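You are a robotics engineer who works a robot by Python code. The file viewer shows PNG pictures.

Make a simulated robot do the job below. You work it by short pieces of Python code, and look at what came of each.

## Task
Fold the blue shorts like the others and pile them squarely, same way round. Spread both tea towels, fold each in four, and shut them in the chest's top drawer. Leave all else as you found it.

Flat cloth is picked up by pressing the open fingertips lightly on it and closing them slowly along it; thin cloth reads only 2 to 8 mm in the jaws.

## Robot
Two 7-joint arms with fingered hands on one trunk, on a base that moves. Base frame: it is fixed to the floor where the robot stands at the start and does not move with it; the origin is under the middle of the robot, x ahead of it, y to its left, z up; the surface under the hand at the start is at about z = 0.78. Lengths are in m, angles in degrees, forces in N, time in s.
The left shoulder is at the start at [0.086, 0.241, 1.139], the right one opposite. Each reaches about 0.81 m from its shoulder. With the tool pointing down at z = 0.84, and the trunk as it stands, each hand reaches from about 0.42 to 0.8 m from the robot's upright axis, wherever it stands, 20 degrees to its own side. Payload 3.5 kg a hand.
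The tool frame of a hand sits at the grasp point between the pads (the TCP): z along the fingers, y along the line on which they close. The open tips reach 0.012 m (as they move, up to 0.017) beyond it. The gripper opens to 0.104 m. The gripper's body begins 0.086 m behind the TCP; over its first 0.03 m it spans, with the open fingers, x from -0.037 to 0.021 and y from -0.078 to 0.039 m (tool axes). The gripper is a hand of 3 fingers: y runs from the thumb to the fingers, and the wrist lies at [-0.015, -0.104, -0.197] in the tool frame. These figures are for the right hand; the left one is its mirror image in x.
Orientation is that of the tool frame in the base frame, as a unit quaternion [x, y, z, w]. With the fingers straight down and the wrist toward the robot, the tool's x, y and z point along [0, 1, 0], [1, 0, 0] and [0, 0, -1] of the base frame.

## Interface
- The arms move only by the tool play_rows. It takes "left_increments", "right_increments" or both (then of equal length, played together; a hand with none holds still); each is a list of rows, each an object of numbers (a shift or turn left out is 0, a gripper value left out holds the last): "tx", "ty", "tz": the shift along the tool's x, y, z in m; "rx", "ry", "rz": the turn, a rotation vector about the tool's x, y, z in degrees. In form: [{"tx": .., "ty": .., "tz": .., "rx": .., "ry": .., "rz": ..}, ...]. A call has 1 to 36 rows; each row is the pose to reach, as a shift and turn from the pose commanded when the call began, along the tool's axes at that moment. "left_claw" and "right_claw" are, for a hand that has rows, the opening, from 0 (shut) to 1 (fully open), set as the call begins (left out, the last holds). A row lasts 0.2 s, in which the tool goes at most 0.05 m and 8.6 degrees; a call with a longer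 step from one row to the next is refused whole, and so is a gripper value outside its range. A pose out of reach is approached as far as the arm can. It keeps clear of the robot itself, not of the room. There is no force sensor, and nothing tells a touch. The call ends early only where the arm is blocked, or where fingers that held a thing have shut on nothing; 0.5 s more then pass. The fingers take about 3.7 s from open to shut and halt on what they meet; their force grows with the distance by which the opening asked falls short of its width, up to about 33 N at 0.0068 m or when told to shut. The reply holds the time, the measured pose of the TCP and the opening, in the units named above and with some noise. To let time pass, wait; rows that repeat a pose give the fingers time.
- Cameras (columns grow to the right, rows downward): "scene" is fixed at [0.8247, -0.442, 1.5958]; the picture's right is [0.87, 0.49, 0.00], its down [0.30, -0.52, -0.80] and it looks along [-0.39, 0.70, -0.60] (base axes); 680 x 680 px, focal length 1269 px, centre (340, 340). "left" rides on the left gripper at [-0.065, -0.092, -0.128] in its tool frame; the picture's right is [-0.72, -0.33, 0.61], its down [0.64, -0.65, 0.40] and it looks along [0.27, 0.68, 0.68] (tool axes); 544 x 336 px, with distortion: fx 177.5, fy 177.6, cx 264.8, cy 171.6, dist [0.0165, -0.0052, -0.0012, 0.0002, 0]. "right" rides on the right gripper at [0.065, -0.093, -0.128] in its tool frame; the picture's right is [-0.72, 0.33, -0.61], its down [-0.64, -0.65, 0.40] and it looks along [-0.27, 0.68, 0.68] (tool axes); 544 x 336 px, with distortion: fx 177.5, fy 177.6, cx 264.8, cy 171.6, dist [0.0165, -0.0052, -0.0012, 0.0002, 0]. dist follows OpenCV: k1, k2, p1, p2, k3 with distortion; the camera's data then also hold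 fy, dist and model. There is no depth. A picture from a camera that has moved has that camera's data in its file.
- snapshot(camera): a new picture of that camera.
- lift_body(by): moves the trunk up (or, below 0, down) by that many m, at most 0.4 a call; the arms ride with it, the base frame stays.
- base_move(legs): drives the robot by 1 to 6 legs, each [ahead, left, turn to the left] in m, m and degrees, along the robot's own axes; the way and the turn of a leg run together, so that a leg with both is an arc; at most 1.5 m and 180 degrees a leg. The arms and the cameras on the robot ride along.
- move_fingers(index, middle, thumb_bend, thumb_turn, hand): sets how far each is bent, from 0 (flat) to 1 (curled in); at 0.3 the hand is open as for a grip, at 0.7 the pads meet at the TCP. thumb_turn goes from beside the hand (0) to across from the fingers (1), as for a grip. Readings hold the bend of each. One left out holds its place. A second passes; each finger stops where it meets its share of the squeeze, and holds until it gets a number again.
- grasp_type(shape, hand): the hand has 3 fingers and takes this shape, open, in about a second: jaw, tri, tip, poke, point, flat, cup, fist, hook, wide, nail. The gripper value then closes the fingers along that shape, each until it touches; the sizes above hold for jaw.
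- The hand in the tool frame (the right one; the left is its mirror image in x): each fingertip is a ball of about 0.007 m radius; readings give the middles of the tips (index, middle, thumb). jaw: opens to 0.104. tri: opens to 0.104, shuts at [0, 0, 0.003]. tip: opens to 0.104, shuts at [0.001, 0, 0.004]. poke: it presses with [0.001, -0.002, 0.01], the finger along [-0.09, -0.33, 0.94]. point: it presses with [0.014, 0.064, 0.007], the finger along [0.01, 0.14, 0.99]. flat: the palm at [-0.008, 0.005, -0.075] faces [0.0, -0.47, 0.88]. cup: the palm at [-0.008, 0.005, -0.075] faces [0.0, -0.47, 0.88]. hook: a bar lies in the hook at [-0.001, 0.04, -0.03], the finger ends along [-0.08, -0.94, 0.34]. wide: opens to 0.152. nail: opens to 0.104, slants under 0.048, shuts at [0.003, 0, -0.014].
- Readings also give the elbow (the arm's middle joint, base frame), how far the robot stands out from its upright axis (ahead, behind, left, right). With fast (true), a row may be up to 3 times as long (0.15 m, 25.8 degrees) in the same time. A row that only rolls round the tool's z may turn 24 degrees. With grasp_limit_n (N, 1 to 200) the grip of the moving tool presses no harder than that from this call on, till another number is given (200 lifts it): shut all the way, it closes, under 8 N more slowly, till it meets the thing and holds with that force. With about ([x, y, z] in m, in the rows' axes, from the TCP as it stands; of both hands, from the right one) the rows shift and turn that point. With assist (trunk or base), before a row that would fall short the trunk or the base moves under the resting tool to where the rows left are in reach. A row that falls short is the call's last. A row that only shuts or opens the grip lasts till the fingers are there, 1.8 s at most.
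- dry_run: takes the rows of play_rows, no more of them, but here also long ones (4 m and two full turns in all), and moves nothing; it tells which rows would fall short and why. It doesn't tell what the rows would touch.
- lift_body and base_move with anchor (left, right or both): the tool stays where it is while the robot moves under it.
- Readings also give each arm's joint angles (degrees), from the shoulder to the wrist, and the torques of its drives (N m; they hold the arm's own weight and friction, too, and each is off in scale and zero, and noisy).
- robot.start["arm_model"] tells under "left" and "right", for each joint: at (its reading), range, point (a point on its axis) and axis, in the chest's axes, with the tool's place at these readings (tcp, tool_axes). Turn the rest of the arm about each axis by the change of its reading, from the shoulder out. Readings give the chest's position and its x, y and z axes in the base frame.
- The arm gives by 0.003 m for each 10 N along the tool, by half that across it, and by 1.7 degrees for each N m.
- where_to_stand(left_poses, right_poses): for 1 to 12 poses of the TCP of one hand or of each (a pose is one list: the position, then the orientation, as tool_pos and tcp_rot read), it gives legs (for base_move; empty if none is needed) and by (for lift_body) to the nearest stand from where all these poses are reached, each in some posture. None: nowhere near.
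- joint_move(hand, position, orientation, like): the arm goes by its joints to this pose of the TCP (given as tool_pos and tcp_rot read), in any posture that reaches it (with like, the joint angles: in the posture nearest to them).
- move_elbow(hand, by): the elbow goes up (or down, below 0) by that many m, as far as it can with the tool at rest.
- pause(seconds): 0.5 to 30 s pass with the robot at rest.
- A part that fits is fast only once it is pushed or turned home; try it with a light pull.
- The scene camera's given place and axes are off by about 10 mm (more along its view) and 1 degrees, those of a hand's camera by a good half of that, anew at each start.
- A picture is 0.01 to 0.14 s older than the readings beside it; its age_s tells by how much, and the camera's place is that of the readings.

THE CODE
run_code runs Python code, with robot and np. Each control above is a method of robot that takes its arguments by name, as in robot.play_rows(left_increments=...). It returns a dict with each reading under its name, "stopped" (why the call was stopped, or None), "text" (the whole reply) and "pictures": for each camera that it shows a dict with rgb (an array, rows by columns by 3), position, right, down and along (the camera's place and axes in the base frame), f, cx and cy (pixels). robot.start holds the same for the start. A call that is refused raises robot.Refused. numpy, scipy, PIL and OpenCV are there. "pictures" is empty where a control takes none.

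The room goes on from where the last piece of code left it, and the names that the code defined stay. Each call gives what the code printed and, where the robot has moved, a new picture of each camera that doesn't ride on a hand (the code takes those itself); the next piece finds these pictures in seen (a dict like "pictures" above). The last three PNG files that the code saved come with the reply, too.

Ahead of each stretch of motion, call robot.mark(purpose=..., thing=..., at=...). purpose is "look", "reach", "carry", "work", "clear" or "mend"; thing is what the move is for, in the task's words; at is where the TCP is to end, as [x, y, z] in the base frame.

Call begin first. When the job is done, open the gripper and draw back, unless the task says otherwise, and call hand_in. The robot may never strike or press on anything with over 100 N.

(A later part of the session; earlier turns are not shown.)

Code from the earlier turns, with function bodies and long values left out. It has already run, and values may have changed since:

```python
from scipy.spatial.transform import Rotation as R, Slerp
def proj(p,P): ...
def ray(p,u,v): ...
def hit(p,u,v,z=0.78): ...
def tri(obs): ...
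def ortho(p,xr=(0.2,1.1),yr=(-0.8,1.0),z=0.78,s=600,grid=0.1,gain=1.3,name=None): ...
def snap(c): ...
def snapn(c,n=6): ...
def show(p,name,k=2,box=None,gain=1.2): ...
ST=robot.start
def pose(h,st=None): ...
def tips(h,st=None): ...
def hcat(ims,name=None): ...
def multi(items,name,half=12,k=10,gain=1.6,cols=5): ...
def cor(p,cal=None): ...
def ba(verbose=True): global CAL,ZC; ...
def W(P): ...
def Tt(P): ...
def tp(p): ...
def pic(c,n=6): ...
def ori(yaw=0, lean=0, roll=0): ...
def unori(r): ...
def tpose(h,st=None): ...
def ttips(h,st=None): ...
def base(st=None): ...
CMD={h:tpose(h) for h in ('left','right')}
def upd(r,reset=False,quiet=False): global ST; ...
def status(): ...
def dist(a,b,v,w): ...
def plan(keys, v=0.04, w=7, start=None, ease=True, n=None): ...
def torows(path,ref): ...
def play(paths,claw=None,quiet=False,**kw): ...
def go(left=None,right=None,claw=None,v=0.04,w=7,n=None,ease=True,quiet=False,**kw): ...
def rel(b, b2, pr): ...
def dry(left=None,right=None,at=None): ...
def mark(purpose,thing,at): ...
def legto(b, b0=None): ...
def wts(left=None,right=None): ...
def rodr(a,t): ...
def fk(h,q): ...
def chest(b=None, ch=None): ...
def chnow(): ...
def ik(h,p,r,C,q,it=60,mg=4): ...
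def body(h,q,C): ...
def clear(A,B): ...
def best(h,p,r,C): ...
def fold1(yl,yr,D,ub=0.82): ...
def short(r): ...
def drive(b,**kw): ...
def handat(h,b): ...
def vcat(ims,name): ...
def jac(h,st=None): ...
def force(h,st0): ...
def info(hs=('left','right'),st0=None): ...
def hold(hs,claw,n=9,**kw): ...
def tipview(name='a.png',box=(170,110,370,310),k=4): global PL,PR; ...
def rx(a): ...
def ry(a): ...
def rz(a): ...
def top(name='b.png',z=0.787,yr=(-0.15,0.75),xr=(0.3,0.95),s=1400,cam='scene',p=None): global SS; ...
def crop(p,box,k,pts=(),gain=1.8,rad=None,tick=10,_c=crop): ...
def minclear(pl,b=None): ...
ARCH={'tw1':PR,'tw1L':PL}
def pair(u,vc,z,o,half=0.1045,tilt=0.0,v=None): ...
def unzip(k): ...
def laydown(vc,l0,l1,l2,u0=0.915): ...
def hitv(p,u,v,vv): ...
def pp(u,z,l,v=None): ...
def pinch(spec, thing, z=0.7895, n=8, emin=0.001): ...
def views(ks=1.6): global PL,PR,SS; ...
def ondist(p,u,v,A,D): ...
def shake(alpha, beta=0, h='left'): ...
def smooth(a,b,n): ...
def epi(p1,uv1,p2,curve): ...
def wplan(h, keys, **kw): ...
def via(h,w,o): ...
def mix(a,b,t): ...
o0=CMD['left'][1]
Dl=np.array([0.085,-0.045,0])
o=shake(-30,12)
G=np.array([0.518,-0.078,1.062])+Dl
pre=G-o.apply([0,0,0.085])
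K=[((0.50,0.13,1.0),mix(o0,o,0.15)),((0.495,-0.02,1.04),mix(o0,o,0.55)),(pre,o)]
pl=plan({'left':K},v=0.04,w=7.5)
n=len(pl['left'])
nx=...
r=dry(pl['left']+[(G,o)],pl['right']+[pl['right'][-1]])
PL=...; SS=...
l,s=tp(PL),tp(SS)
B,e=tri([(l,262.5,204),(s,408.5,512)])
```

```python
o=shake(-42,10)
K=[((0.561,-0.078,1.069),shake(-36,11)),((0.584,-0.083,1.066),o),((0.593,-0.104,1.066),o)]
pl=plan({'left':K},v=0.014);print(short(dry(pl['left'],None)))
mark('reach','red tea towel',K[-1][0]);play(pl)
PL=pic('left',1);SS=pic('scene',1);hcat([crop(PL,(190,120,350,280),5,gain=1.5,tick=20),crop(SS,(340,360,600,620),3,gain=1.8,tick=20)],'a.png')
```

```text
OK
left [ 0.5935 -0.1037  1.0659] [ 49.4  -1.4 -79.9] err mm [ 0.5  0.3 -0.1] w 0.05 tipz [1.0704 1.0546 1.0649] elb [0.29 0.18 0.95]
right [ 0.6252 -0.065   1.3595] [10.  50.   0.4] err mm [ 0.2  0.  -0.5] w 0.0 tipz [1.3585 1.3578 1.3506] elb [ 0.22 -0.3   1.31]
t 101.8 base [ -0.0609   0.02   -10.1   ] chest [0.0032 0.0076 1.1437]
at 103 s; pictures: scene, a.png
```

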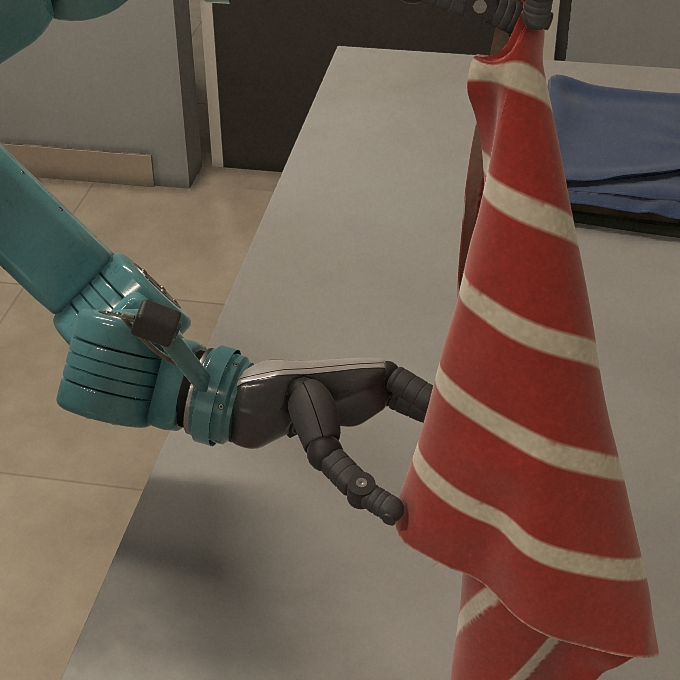

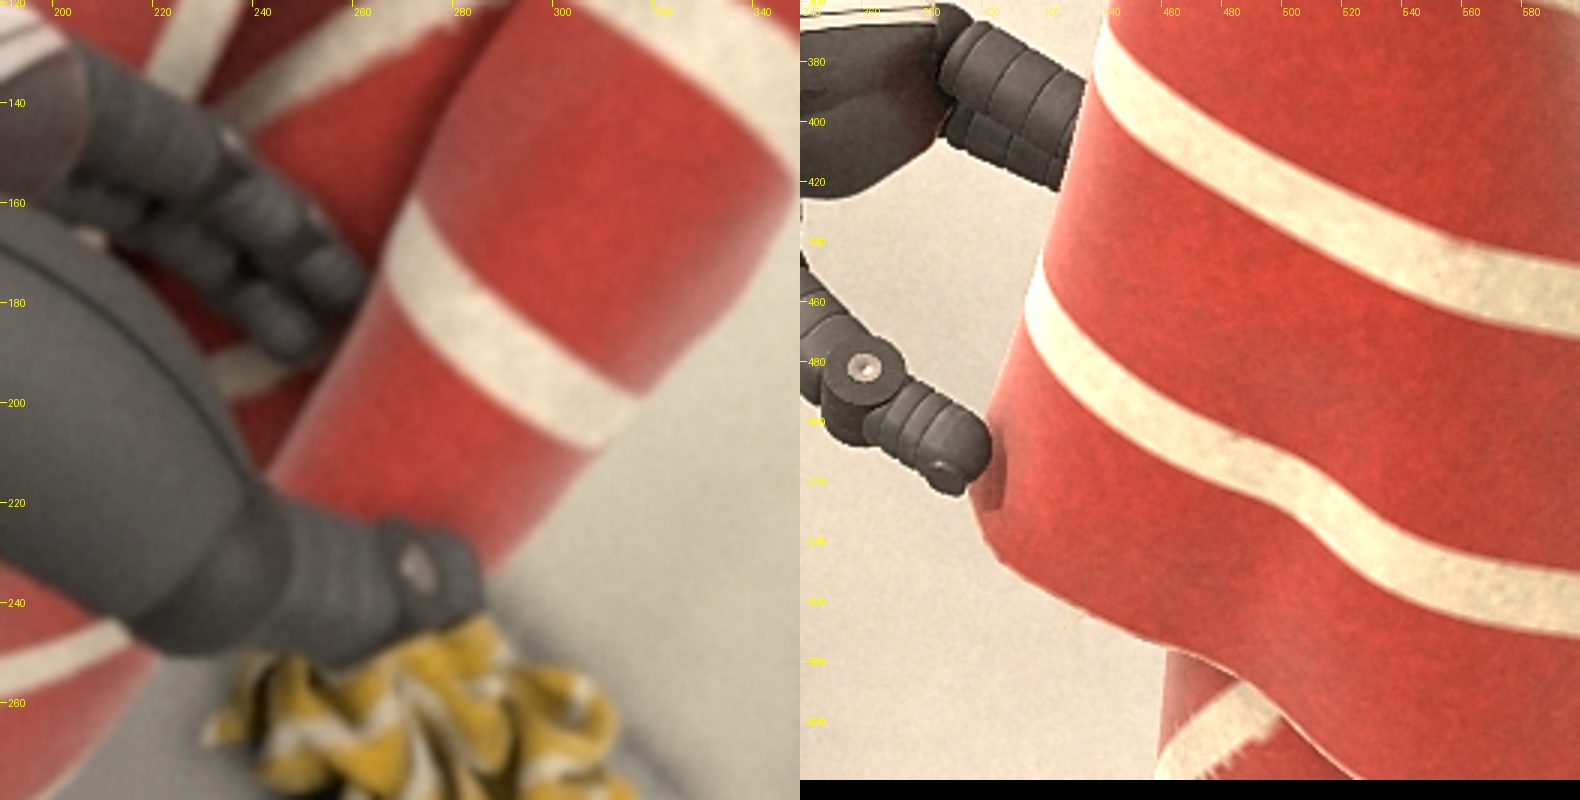

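```python
mark('work','red tea towel',CMD['left'][0])
hold(['left'],0,n=9);info(['left'])
K=[((0.56,-0.05,1.10),shake(-42,15))]
play(plan({'left':K},v=0.02),quiet=True);info(['left'])
PL=pic('left',1);SS=pic('scene',1);hcat([crop(PL,(150,60,430,336),3,gain=1.5,tick=20),crop(SS,(240,240,600,620),2,gain=1.8,tick=20)],'a.png')
```

```text
left cmdz 1.0660 err [0.2 0.  0.2] w 0.0 tips [[0.9, 4.4], [0.7, 3.0], [-8.7, 4.0]] low [1.0648 1.0466 1.0572] F 
  left cmdz 1.1000 err [-0.4  0.2  0.4] w 0.0 tips [[0.9, 4.4], [0.7, 3.0], [-8.7, 4.0]] low [1.0986 1.0807 1.0911] F
at 111 s; pictures: scene, a.png
```

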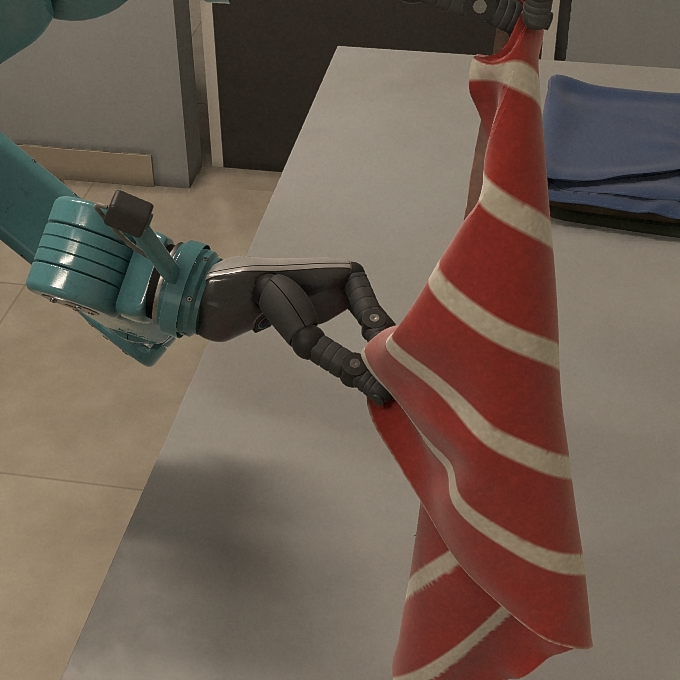

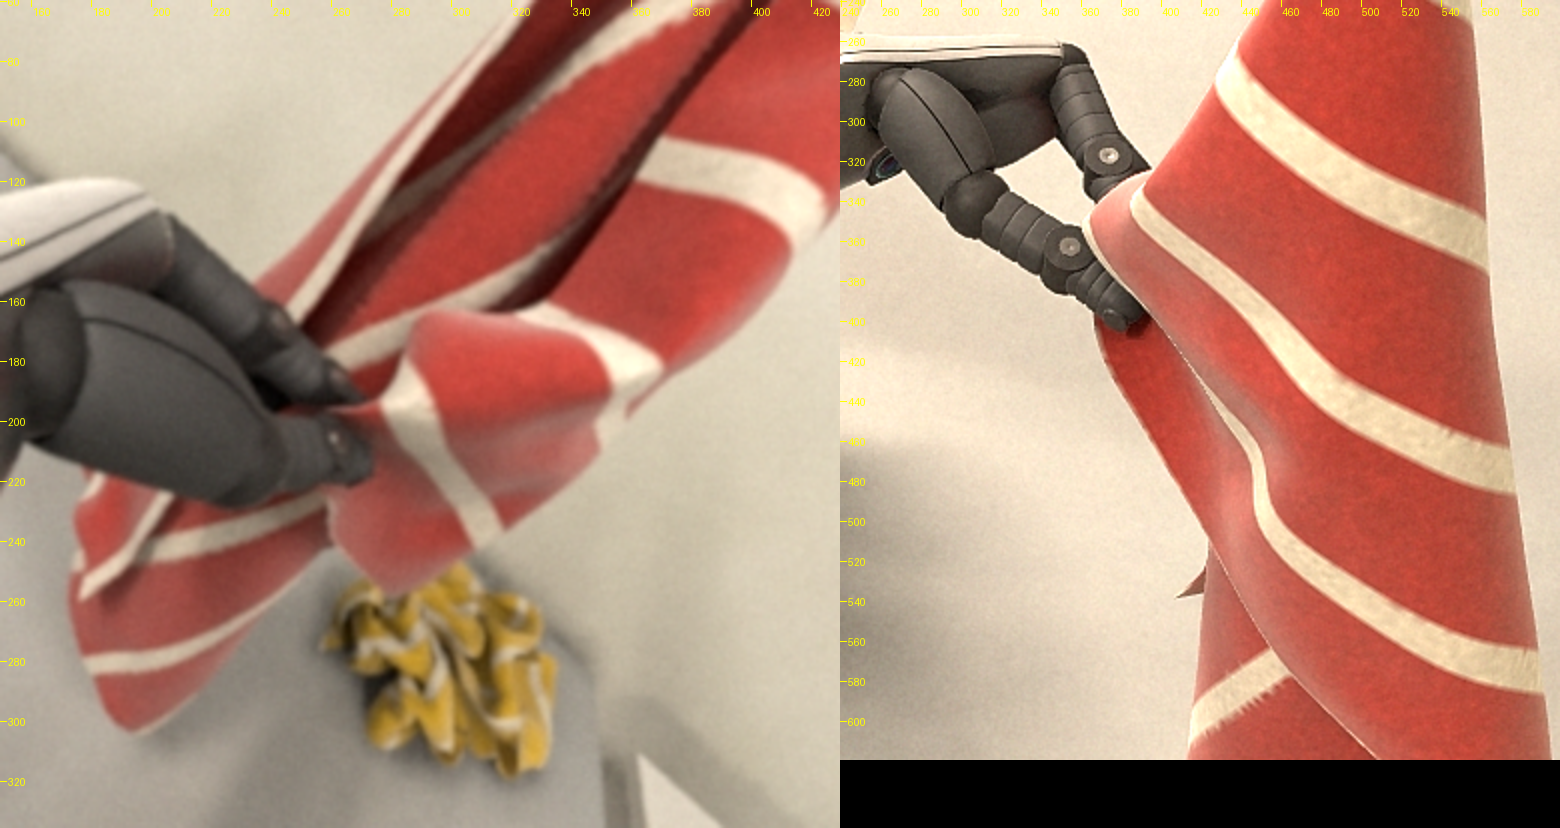

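```python
def rf(p,o,b=None): return rel((0,0,0),base() if b is None else b,(np.array(p,float),o))
print(ST['left_joint angles'],ST['right_joint angles'])
HW=0.143
def spreadkeys(roll):
    oR=lambda be,al=10: shake(al,be,'right')*R.from_euler('z',roll-90,degrees=True)
    Ls=[rf((0.62,0.09,1.19),mix(shake(-30,20),ori(-10,55),.5)),rf((0.70,HW,1.285),ori(-5,58))]
    Rs=[rf((0.69,-0.10,1.33),mix(ori(20,50),oR(25),.5)),rf((0.70,-HW,1.285),oR(25))]
    L2=[rf((0.80,HW,1.275),ori(-5,60)),rf((0.60,HW,1.03),ori(-10,28)),rf((0.44,HW,0.80),ori(-15,3))]
    R2=[rf((0.80,-HW,1.275),oR(20)),rf((0.60,-HW,1.03),oR(50)),rf((0.44,-HW,0.80),oR(78))]
    return Ls,Rs,L2,R2
for roll in (110,90,70):
    Ls,Rs,L2,R2=spreadkeys(roll);pl=plan({'left':Ls,'right':Rs},v=0.03)
    print(roll,len(pl['left']),minclear(pl),max(np.linalg.norm(a[0]-b[0]) for a,b in zip(pl['left'],pl['right'])),short(dry(pl['left']+L2,pl['right']+R2)))
```

```text
[58.5, 5.7, -44.9, 113.0, -21.2, -90.8, 125.7] [135.3, 10.2, -92.6, 65.3, -126.0, 43.4, -118.4]
110 19 0.105 0.2859999999999999 r row 20 (row 20: the arm is stretched; short by 0.011 m and 0.0 degrees; another posture of the arm reaches the last pose; with as
90 16 0.105 0.2859999999999999 OK
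70 14 0.104 0.2859999999999999 OK
at 113 s; pictures: scene
```

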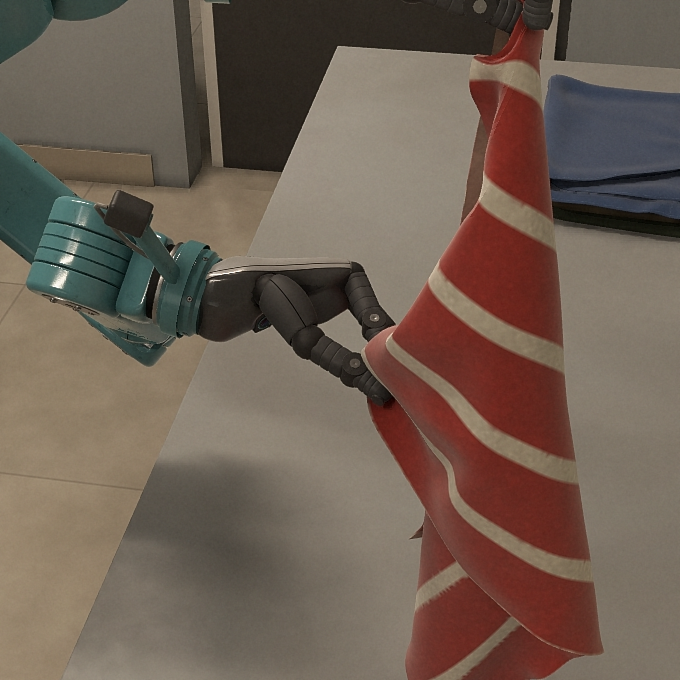

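```python
HW=0.14
Ls,Rs,L2,R2=spreadkeys(95);Rs[0]=(Rs[0][0]+[0,0,.015],Rs[0][1])
pl=plan({'left':Ls,'right':Rs},v=0.03)
print(short(dry(pl['left']+L2,pl['right']+R2)))
mark('work','red tea towel',Ls[-1][0]);play(pl);info()
PL=pic('left',1);PR=pic('right',1);vcat([crop(p,(0,0,544,336),2,gain=1.3,tick=20) for p in (PL,PR)],'a.png')
```

```text
OK
left [0.6528 0.0358 1.2857] [-15.   58.   -0.3] err mm [0.  0.7 0.7] w 0.0 tipz [1.2842 1.2846 1.2757] elb [0.36 0.32 1.14]
right [ 0.6036 -0.2412  1.2845] [-102.2  -11.2   64.2] err mm [-0.  -0.6 -0.5] w 0.0 tipz [1.2874 1.272  1.2829] elb [ 0.24 -0.32  1.27]
t 116.5 base [ -0.0609   0.02   -10.1   ] chest [0.0029 0.0074 1.1438]
  left cmdz 1.2850 err [0.  0.7 0.7] w 0.0 tips [[0.9, 4.4], [0.7, 3.0], [-9.3, 3.9]] low [1.2772 1.2776 1.2687] F 
  right cmdz 1.2850 err [-0.  -0.6 -0.5] w 0.0 tips [[2.9, 5.0], [1.9, 4.8], [-7.0, 4.4]] low [1.2804 1.265  1.2759] F
at 118 s; pictures: scene, a.png
```

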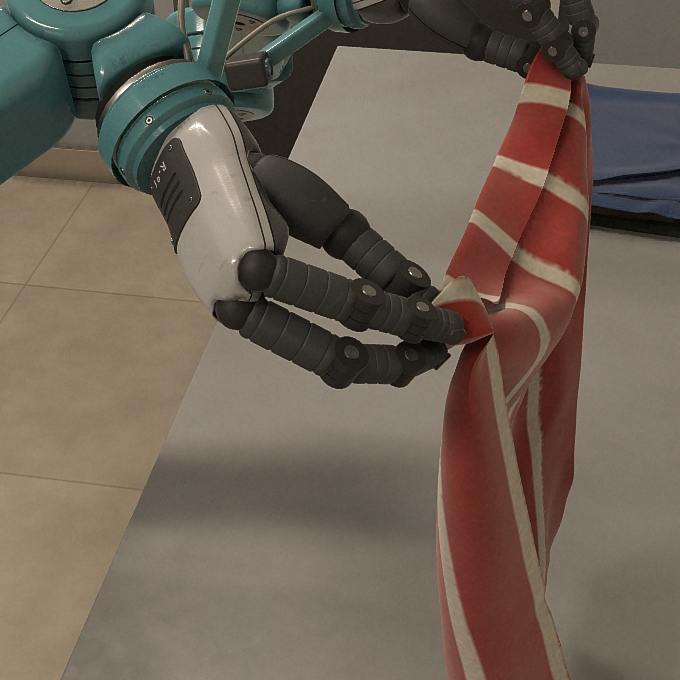

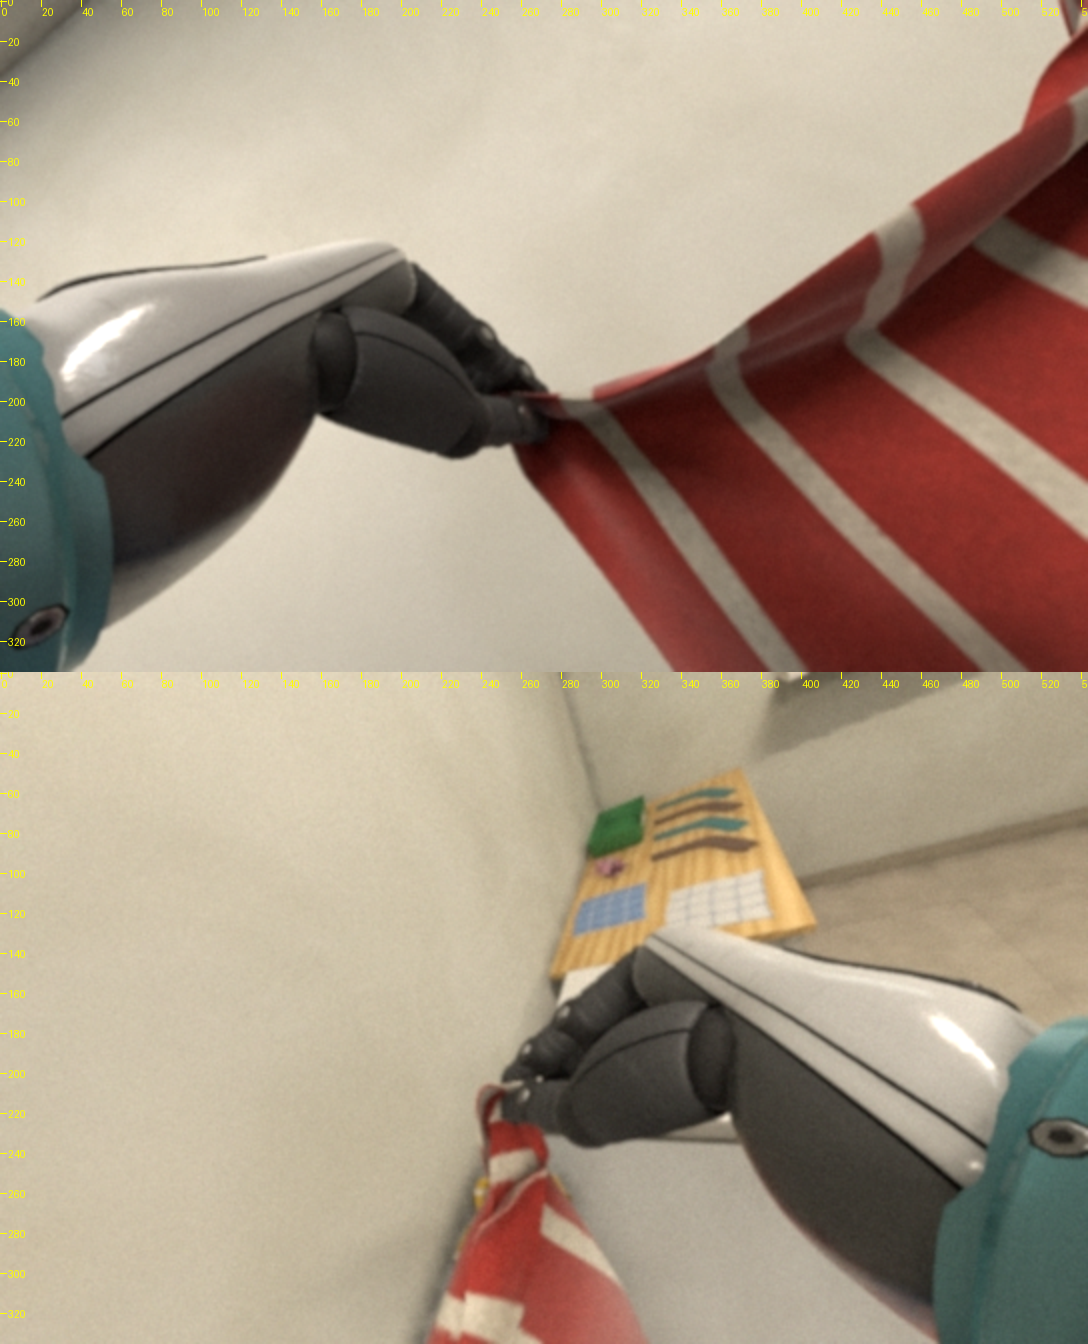

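```python
d=CMD['left'][0]-CMD['right'][0];d/=np.linalg.norm(d)
go([(CMD['left'][0]+d*.0125,CMD['left'][1])],[(CMD['right'][0]-d*.0125,CMD['right'][1])],n=3,quiet=True);info()
PL=pic('left',1);PR=pic('right',1);vcat([crop(p,(0,0,544,336),2,gain=1.3,tick=20) for p in (PL,PR)],'a.png')
```

```text
left cmdz 1.2850 err [-0.6 -0.9  0.2] w 0.0 tips [[0.9, 4.4], [0.7, 3.0], [-9.3, 3.9]] low [1.2766 1.2772 1.2682] F 
  right cmdz 1.2850 err [ 0.2  1.  -0.6] w 0.0 tips [[2.9, 5.0], [1.9, 4.8], [-7.0, 4.4]] low [1.2803 1.2649 1.2758] F
at 122 s; pictures: scene, a.png
```

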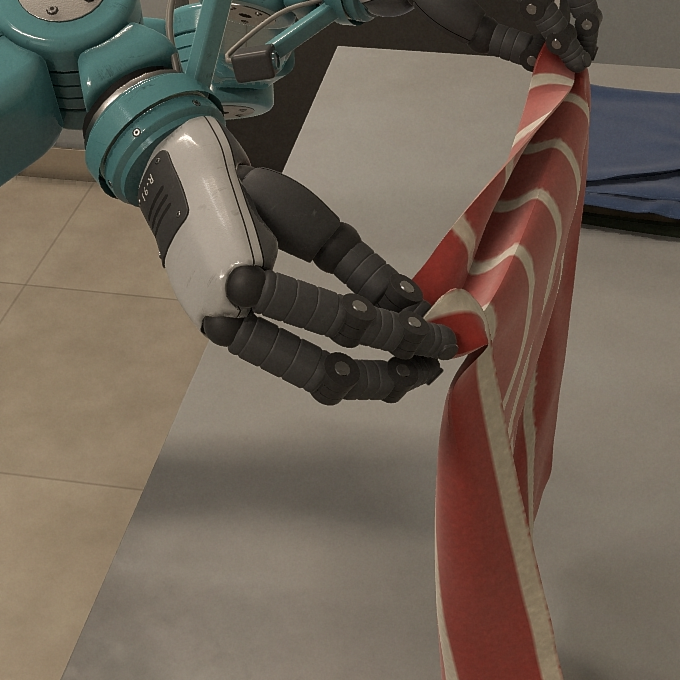

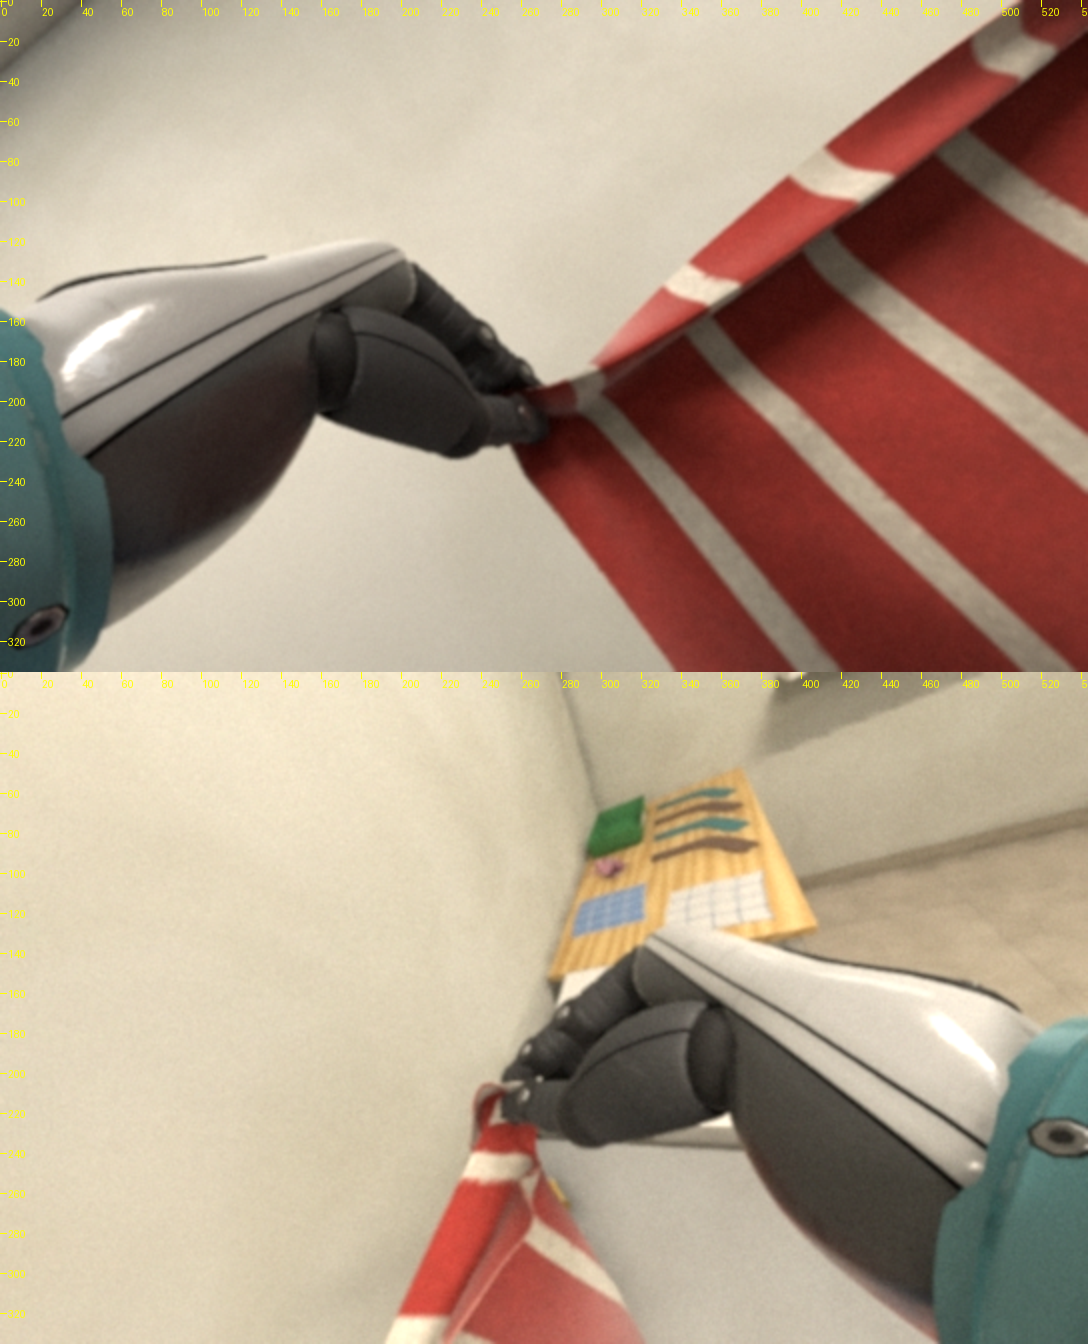

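```python
b=(0.066,0.415,0)
mark('carry','red tea towel',handat('left',b))
drive(b)
PL=pic('left',1);PR=pic('right',1);SS=pic('scene',1);vcat([crop(p,(0,0,544,336),2,gain=1.3,tick=20) for p in (PL,PR)],'a.png')
```

```text
left [0.7692 0.5609 1.2851] [-6.  57.9 -0.1] err mm [0. 0. 0.] w 0.0 tipz [1.2841 1.2841 1.2749] elb [0.43 0.79 1.13]
right [0.7643 0.2571 1.2845] [-93.  -11.   64.2] err mm [0. 0. 0.] w 0.0 tipz [1.2874 1.272  1.2836] elb [0.42 0.12 1.27]
t 125.1 base [ 0.0619  0.4177 -0.6   ] chest [0.1322 0.4186 1.1438]
clock: 125.1
at 127 s; pictures: scene, a.png
```

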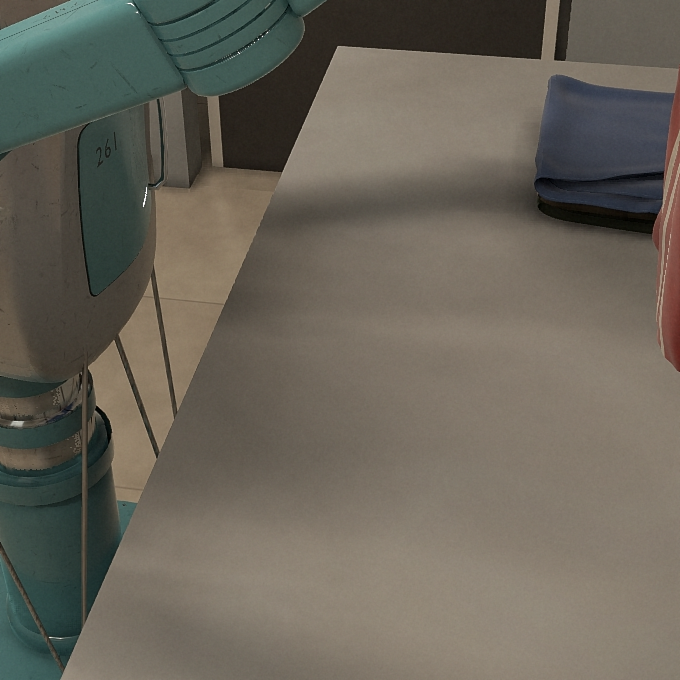

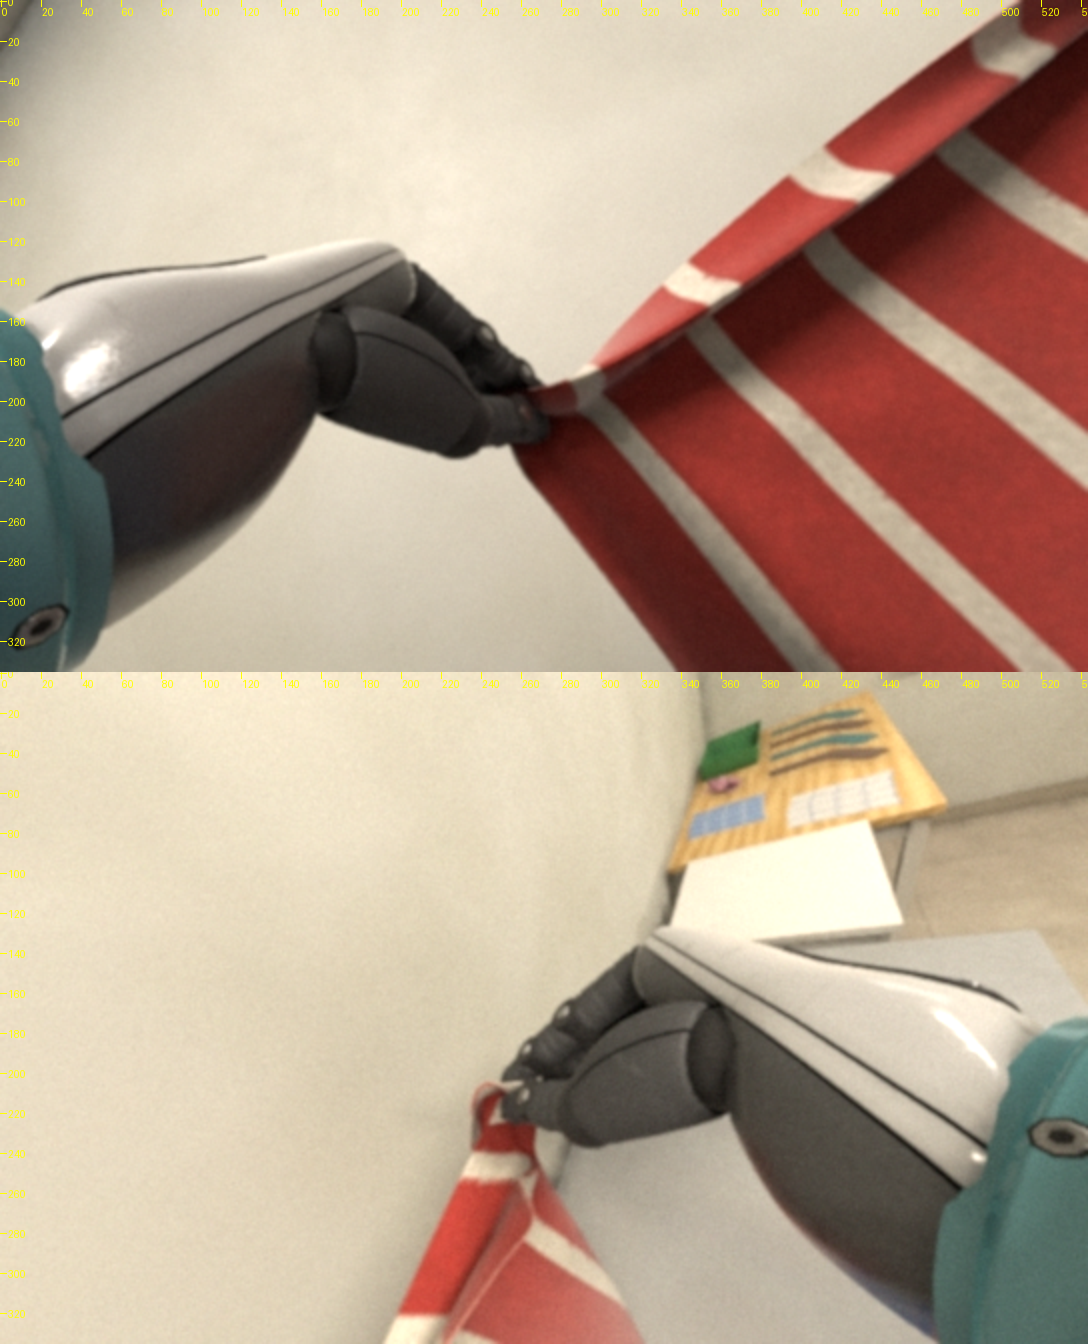

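```python
ARCH['chest1']=PR
VC=0.412;HW=0.1505
oR=lambda be,al=10,roll=95: shake(al,be,'right')*R.from_euler('z',roll-90,degrees=True)
def two(u,z,ol,or_,v=None,hw=None):
    e=(v,) if v else ();hw=hw or HW
    return ((np.array([u,VC+hw,z]),ol)+e,(np.array([u,VC-hw,z]),or_)+e)
K=[two(0.858,1.28,ori(-5,60),oR(20)),two(0.84,1.225,ori(-5,56),oR(24)),two(0.64,1.04,ori(-10,30),oR(48))]
pl=plan(unzip(K),v=0.035)
K2=unzip([two(0.45+.13,0.92,ori(-12,15),oR(65)),two(0.372+.13,0.803,ori(-15,5),oR(78))])
r=dry(pl['left']+K2['left'],pl['right']+K2['right']);print(short(r),minclear(pl))
if short(r)=='OK':
    mark('work','red tea towel',K[-1][0][0]);play(pl,quiet=True)
    b=base()+[-0.13,0,0];mark('work','red tea towel',handat('left',b));drive(b)
    PL=pic('left',1);PR=pic('right',1);vcat([crop(p,(0,0,544,336),2,gain=1.3,tick=20) for p in (PL,PR)],'a.png')
```

```text
OK 0.128
left [0.5088 0.5634 1.04  ] [-9.8 30.   0. ] err mm [0. 0. 0.] w 0.0 tipz [1.0368 1.0378 1.0315] elb [0.24 0.85 1.05]
right [0.5098 0.2628 1.0401] [-86.7  -4.6  41.8] err mm [0. 0. 0.] w 0.0 tipz [1.0401 1.0288 1.0382] elb [0.28 0.08 1.26]
t 133.8 base [-0.0613  0.4194 -0.6   ] chest [0.0018 0.4183 1.1437]
clock: 133.8
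at 135 s; pictures: scene, a.png
```

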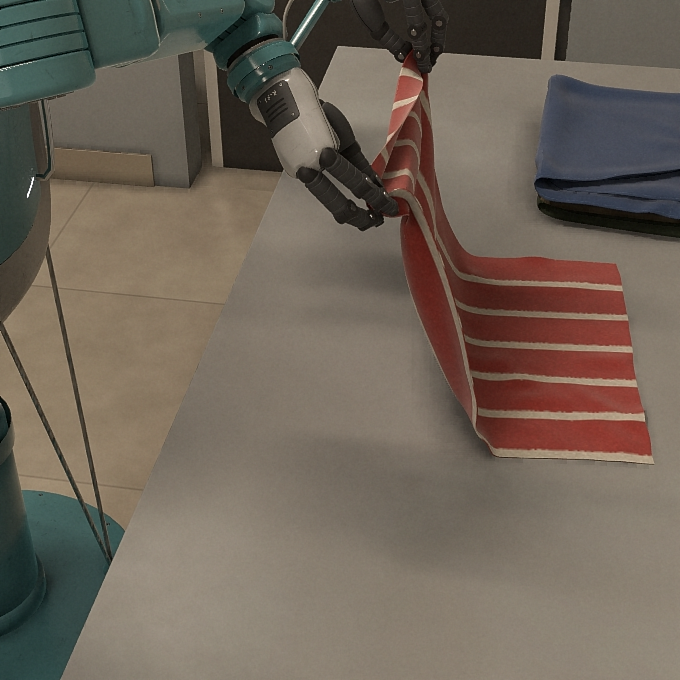

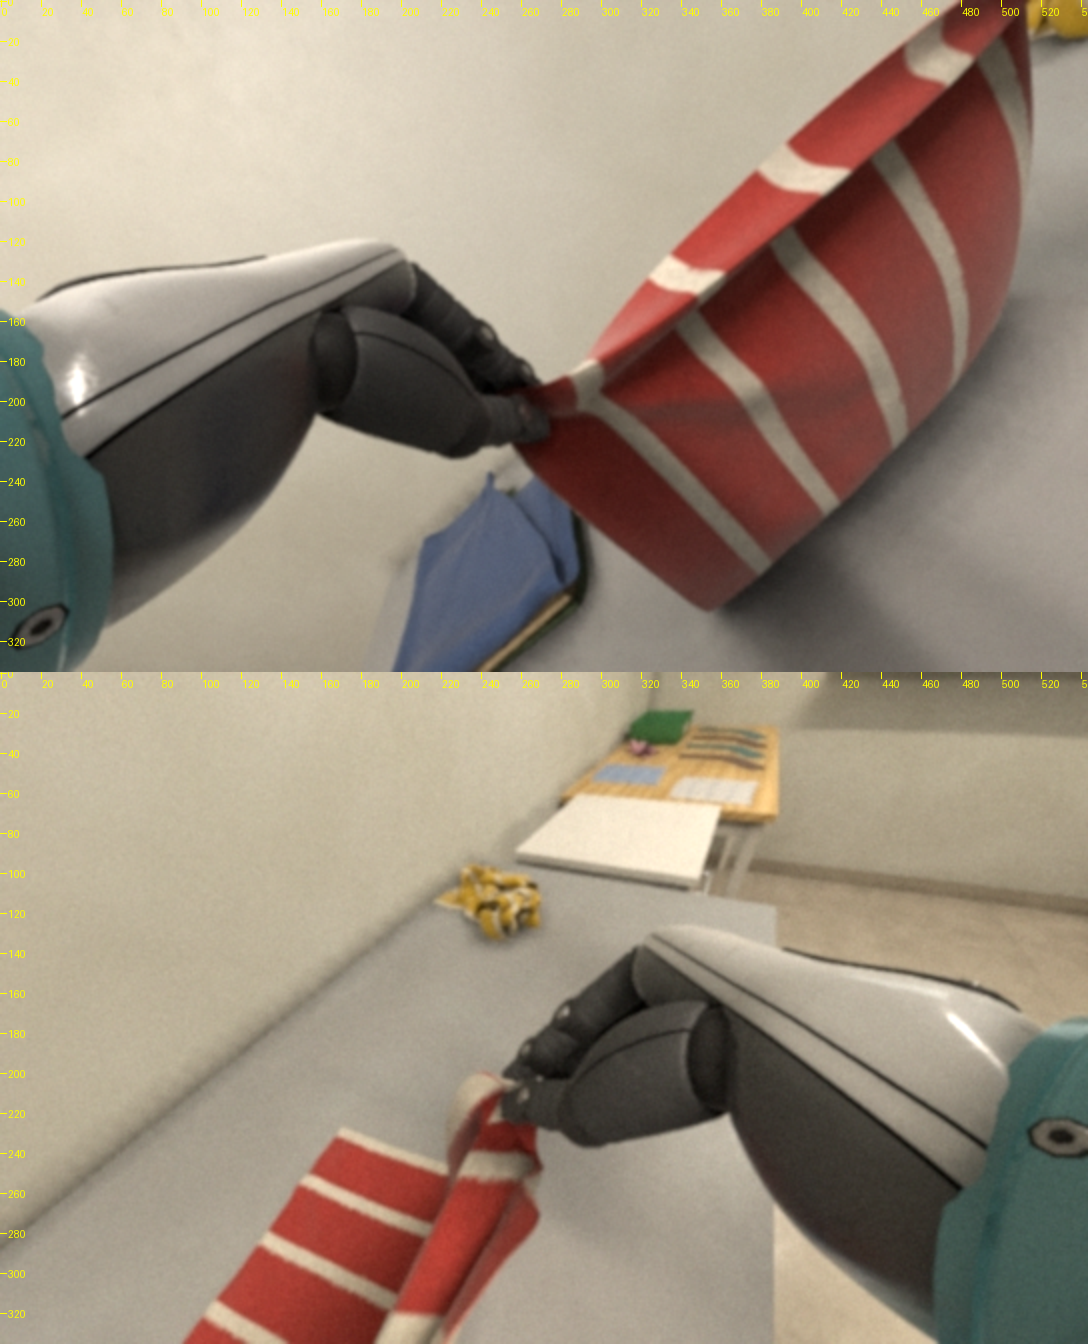

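```python
ARCH['chest2']=PR
SS=pic('scene',1);s=tp(SS)
for uv in ((654,463),(617,264),(495,457),(470,257)): print(hit(s,*uv,.782))
print(hitv(s,440,200,0.585),hitv(s,430,140,0.585),hitv(s,475,415,0.24),hitv(s,450,310,0.25))
```

```text
[0.7759 0.2637 0.782 ]
[0.7403 0.6095 0.782 ]
[0.6255 0.2465 0.782 ]
[0.5687 0.5957 0.782 ]
[0.5307 0.585  0.8623] [0.5163 0.585  0.9378] [0.6036 0.24   0.837 ] [0.5738 0.25   0.9468]
at 135 s; pictures: none, as the robot has not moved
```

```python
b=base()+[0.125,0,0];mark('mend','red tea towel',handat('left',b));drive(b)
K=[two(0.76,1.22,ori(-6,50),oR(28)),two(0.858,1.275,ori(-5,60),oR(20)),two(0.848,1.215,ori(-5,56),oR(24)),two(0.74,1.085,ori(-8,40),oR(38)),two(0.625,0.965,ori(-10,24),oR(54))]
pl=plan(unzip(K),v=0.035)
K2=unzip([two(0.45+.1,0.89,ori(-12,15),oR(65)),two(0.375+.1,0.803,ori(-15,5),oR(78))])
r=dry(pl['left']+K2['left'],pl['right']+K2['right']);print(short(r))
if short(r)=='OK':
    mark('mend','red tea towel',K[-1][0][0]);play(pl)
```

```text
left [0.6304 0.5629 1.0403] [-9.8 30.   0. ] err mm [0. 0. 0.] w 0.0 tipz [1.0371 1.038  1.0326] elb [0.36 0.85 1.05]
right [0.6311 0.263  1.0407] [-86.7  -4.6  41.8] err mm [0. 0. 0.] w 0.0 tipz [1.0407 1.0294 1.0388] elb [0.4  0.08 1.26]
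t 136.7 base [ 0.0565  0.4169 -0.5   ] chest [0.1231 0.4181 1.1438]
clock: 136.7
OK
left [0.6247 0.562  0.9638] [-10.   24.    0.1] err mm [-0.3 -0.5 -1.2] w 0.0 tipz [0.9602 0.9614 0.9575] elb [0.35 0.85 1.02]
right [0.6252 0.2614 0.9647] [-86.3  -3.8  35.8] err mm [ 0.2 -0.1 -0.3] w 0.0 tipz [0.9639 0.954  0.9626] elb [0.42 0.09 1.22]
t 142.4 base [ 0.057   0.4168 -0.5   ] chest [0.1242 0.4181 1.1432]
at 143 s; pictures: scene
```

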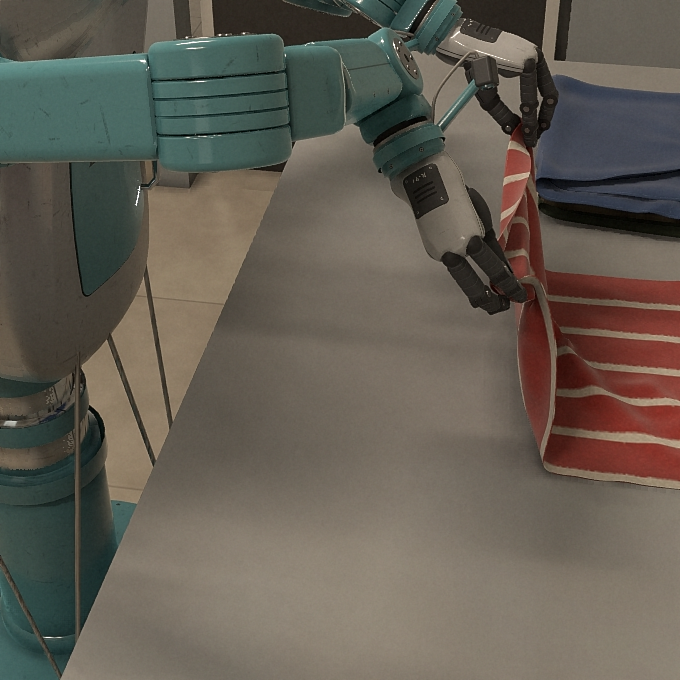

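```python
b=base()+[-0.105,0,0];mark('work','red tea towel',handat('left',b));drive(b)
K=[two(0.44,0.885,ori(-12,15),oR(66)),two(0.372,0.806,ori(-15,5),oR(76),v=.02)]
pl=plan(unzip(K),v=0.03);r=dry(pl['left'],pl['right']);print(short(r))
if short(r)=='OK':
    mark('work','red tea towel',K[-1][0][0]);play(pl)
    PL=pic('left',1);PR=pic('right',1);vcat([crop(p,(0,0,544,336),2,gain=1.3,tick=20) for p in (PL,PR)],'a.png')
    top('b.png',z=.782,yr=(0.1,0.7),xr=(0.28,0.9))
```

```text
left [0.5188 0.5623 0.9646] [-9.9 24.   0.2] err mm [0. 0. 0.] w 0.0 tipz [0.961  0.9623 0.9583] elb [0.24 0.85 1.02]
right [0.5189 0.2618 0.9648] [-86.3  -3.8  35.8] err mm [0. 0. 0.] w 0.0 tipz [0.964  0.9541 0.9627] elb [0.31 0.09 1.22]
t 144.5 base [-0.0484  0.4182  0.    ] chest [0.0174 0.4181 1.1431]
clock: 144.5
OK
left [0.3706 0.5618 0.8061] [-15.   5.  -0.] err mm [-1.4 -0.7  0.1] w 0.0 tipz [0.8016 0.8026 0.8022] elb [0.17 0.87 0.97]
right [0.3709 0.262  0.8057] [-85.2  -1.1  13.9] err mm [-1.1  0.5 -0.3] w 0.0 tipz [0.8022 0.7983 0.803 ] elb [0.33 0.11 1.12]
t 147.5 base [-0.0488  0.4182  0.    ] chest [0.0167 0.4181 1.1426]
at 148 s; pictures: scene, a.png, b.png
```

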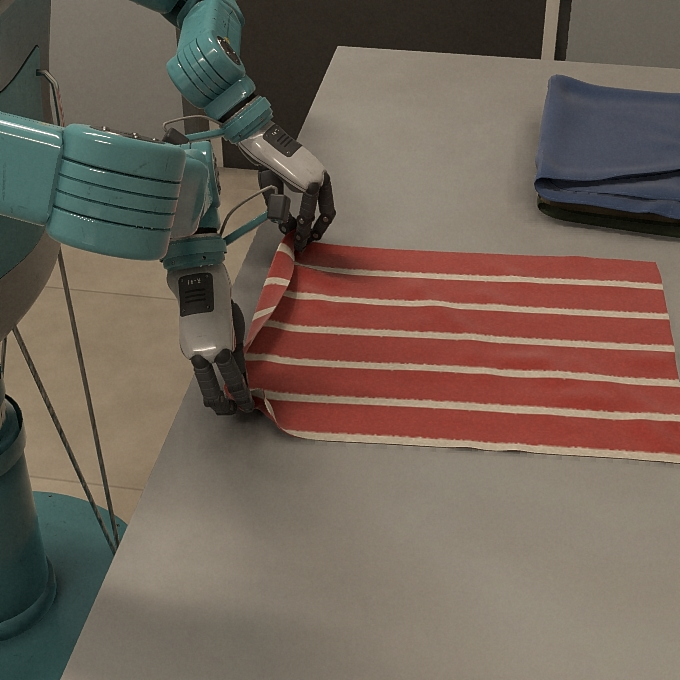

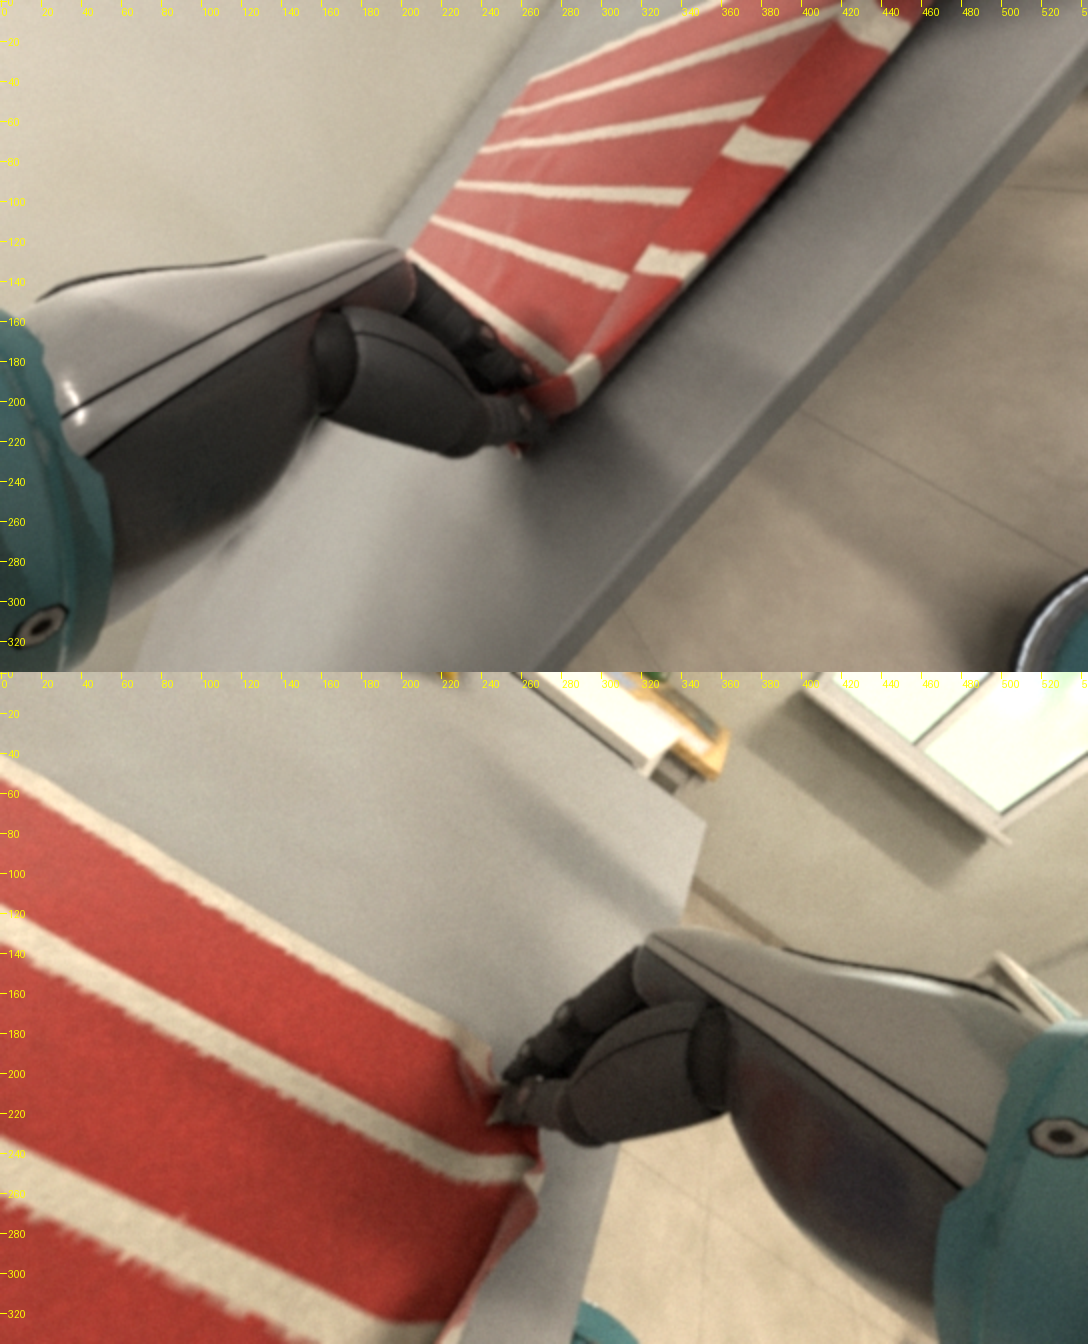

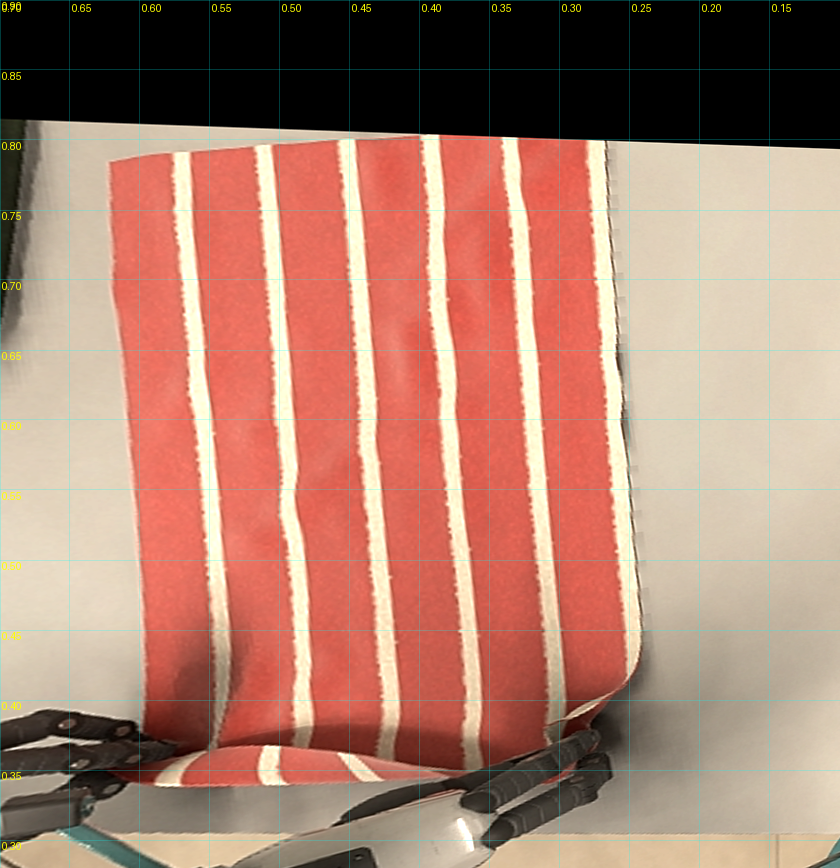

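```python
status()
lp,lo=CMD['left'];rp,ro=CMD['right']
Lk=[(lp+[-0.035,0.012,0.0],lo,.015),(lp+[-0.055,0.02,0.025],lo,.02),((0.38,0.60,0.93),ori(-20,5))]
Rk=[(rp+[-0.028,-0.032,0.0],ro,.015),(rp+[-0.04,-0.05,0.025],ro,.02),((0.38,0.20,0.93),ori(-45,5))]
pl=plan({'left':Lk,'right':Rk},v=0.035)
for h in pl: pl[h]=[CMD[h]]*4+pl[h]
r=dry(pl['left'],pl['right']);print(short(r),minclear(pl))
```

```text
left [0.3706 0.5618 0.8061] [-15.   5.  -0.] err mm [-1.4 -0.7  0.1] w 0.0 tipz [0.8016 0.8026 0.8022] elb [0.17 0.87 0.97]
right [0.3709 0.262  0.8057] [-85.2  -1.1  13.9] err mm [-1.1  0.5 -0.3] w 0.0 tipz [0.8022 0.7983 0.803 ] elb [0.33 0.11 1.12]
t 147.5 base [-0.0488  0.4182  0.    ] chest [0.0167 0.4181 1.1426]
l row 9, 10, 11, 12, 13, 14, 15, 16, 17, 18, 19 (row 9: joint 4 at its end (1 is at the shoulder); short by 0.006 m and 0.0 degrees 0.12
at 148 s; pictures: scene
```

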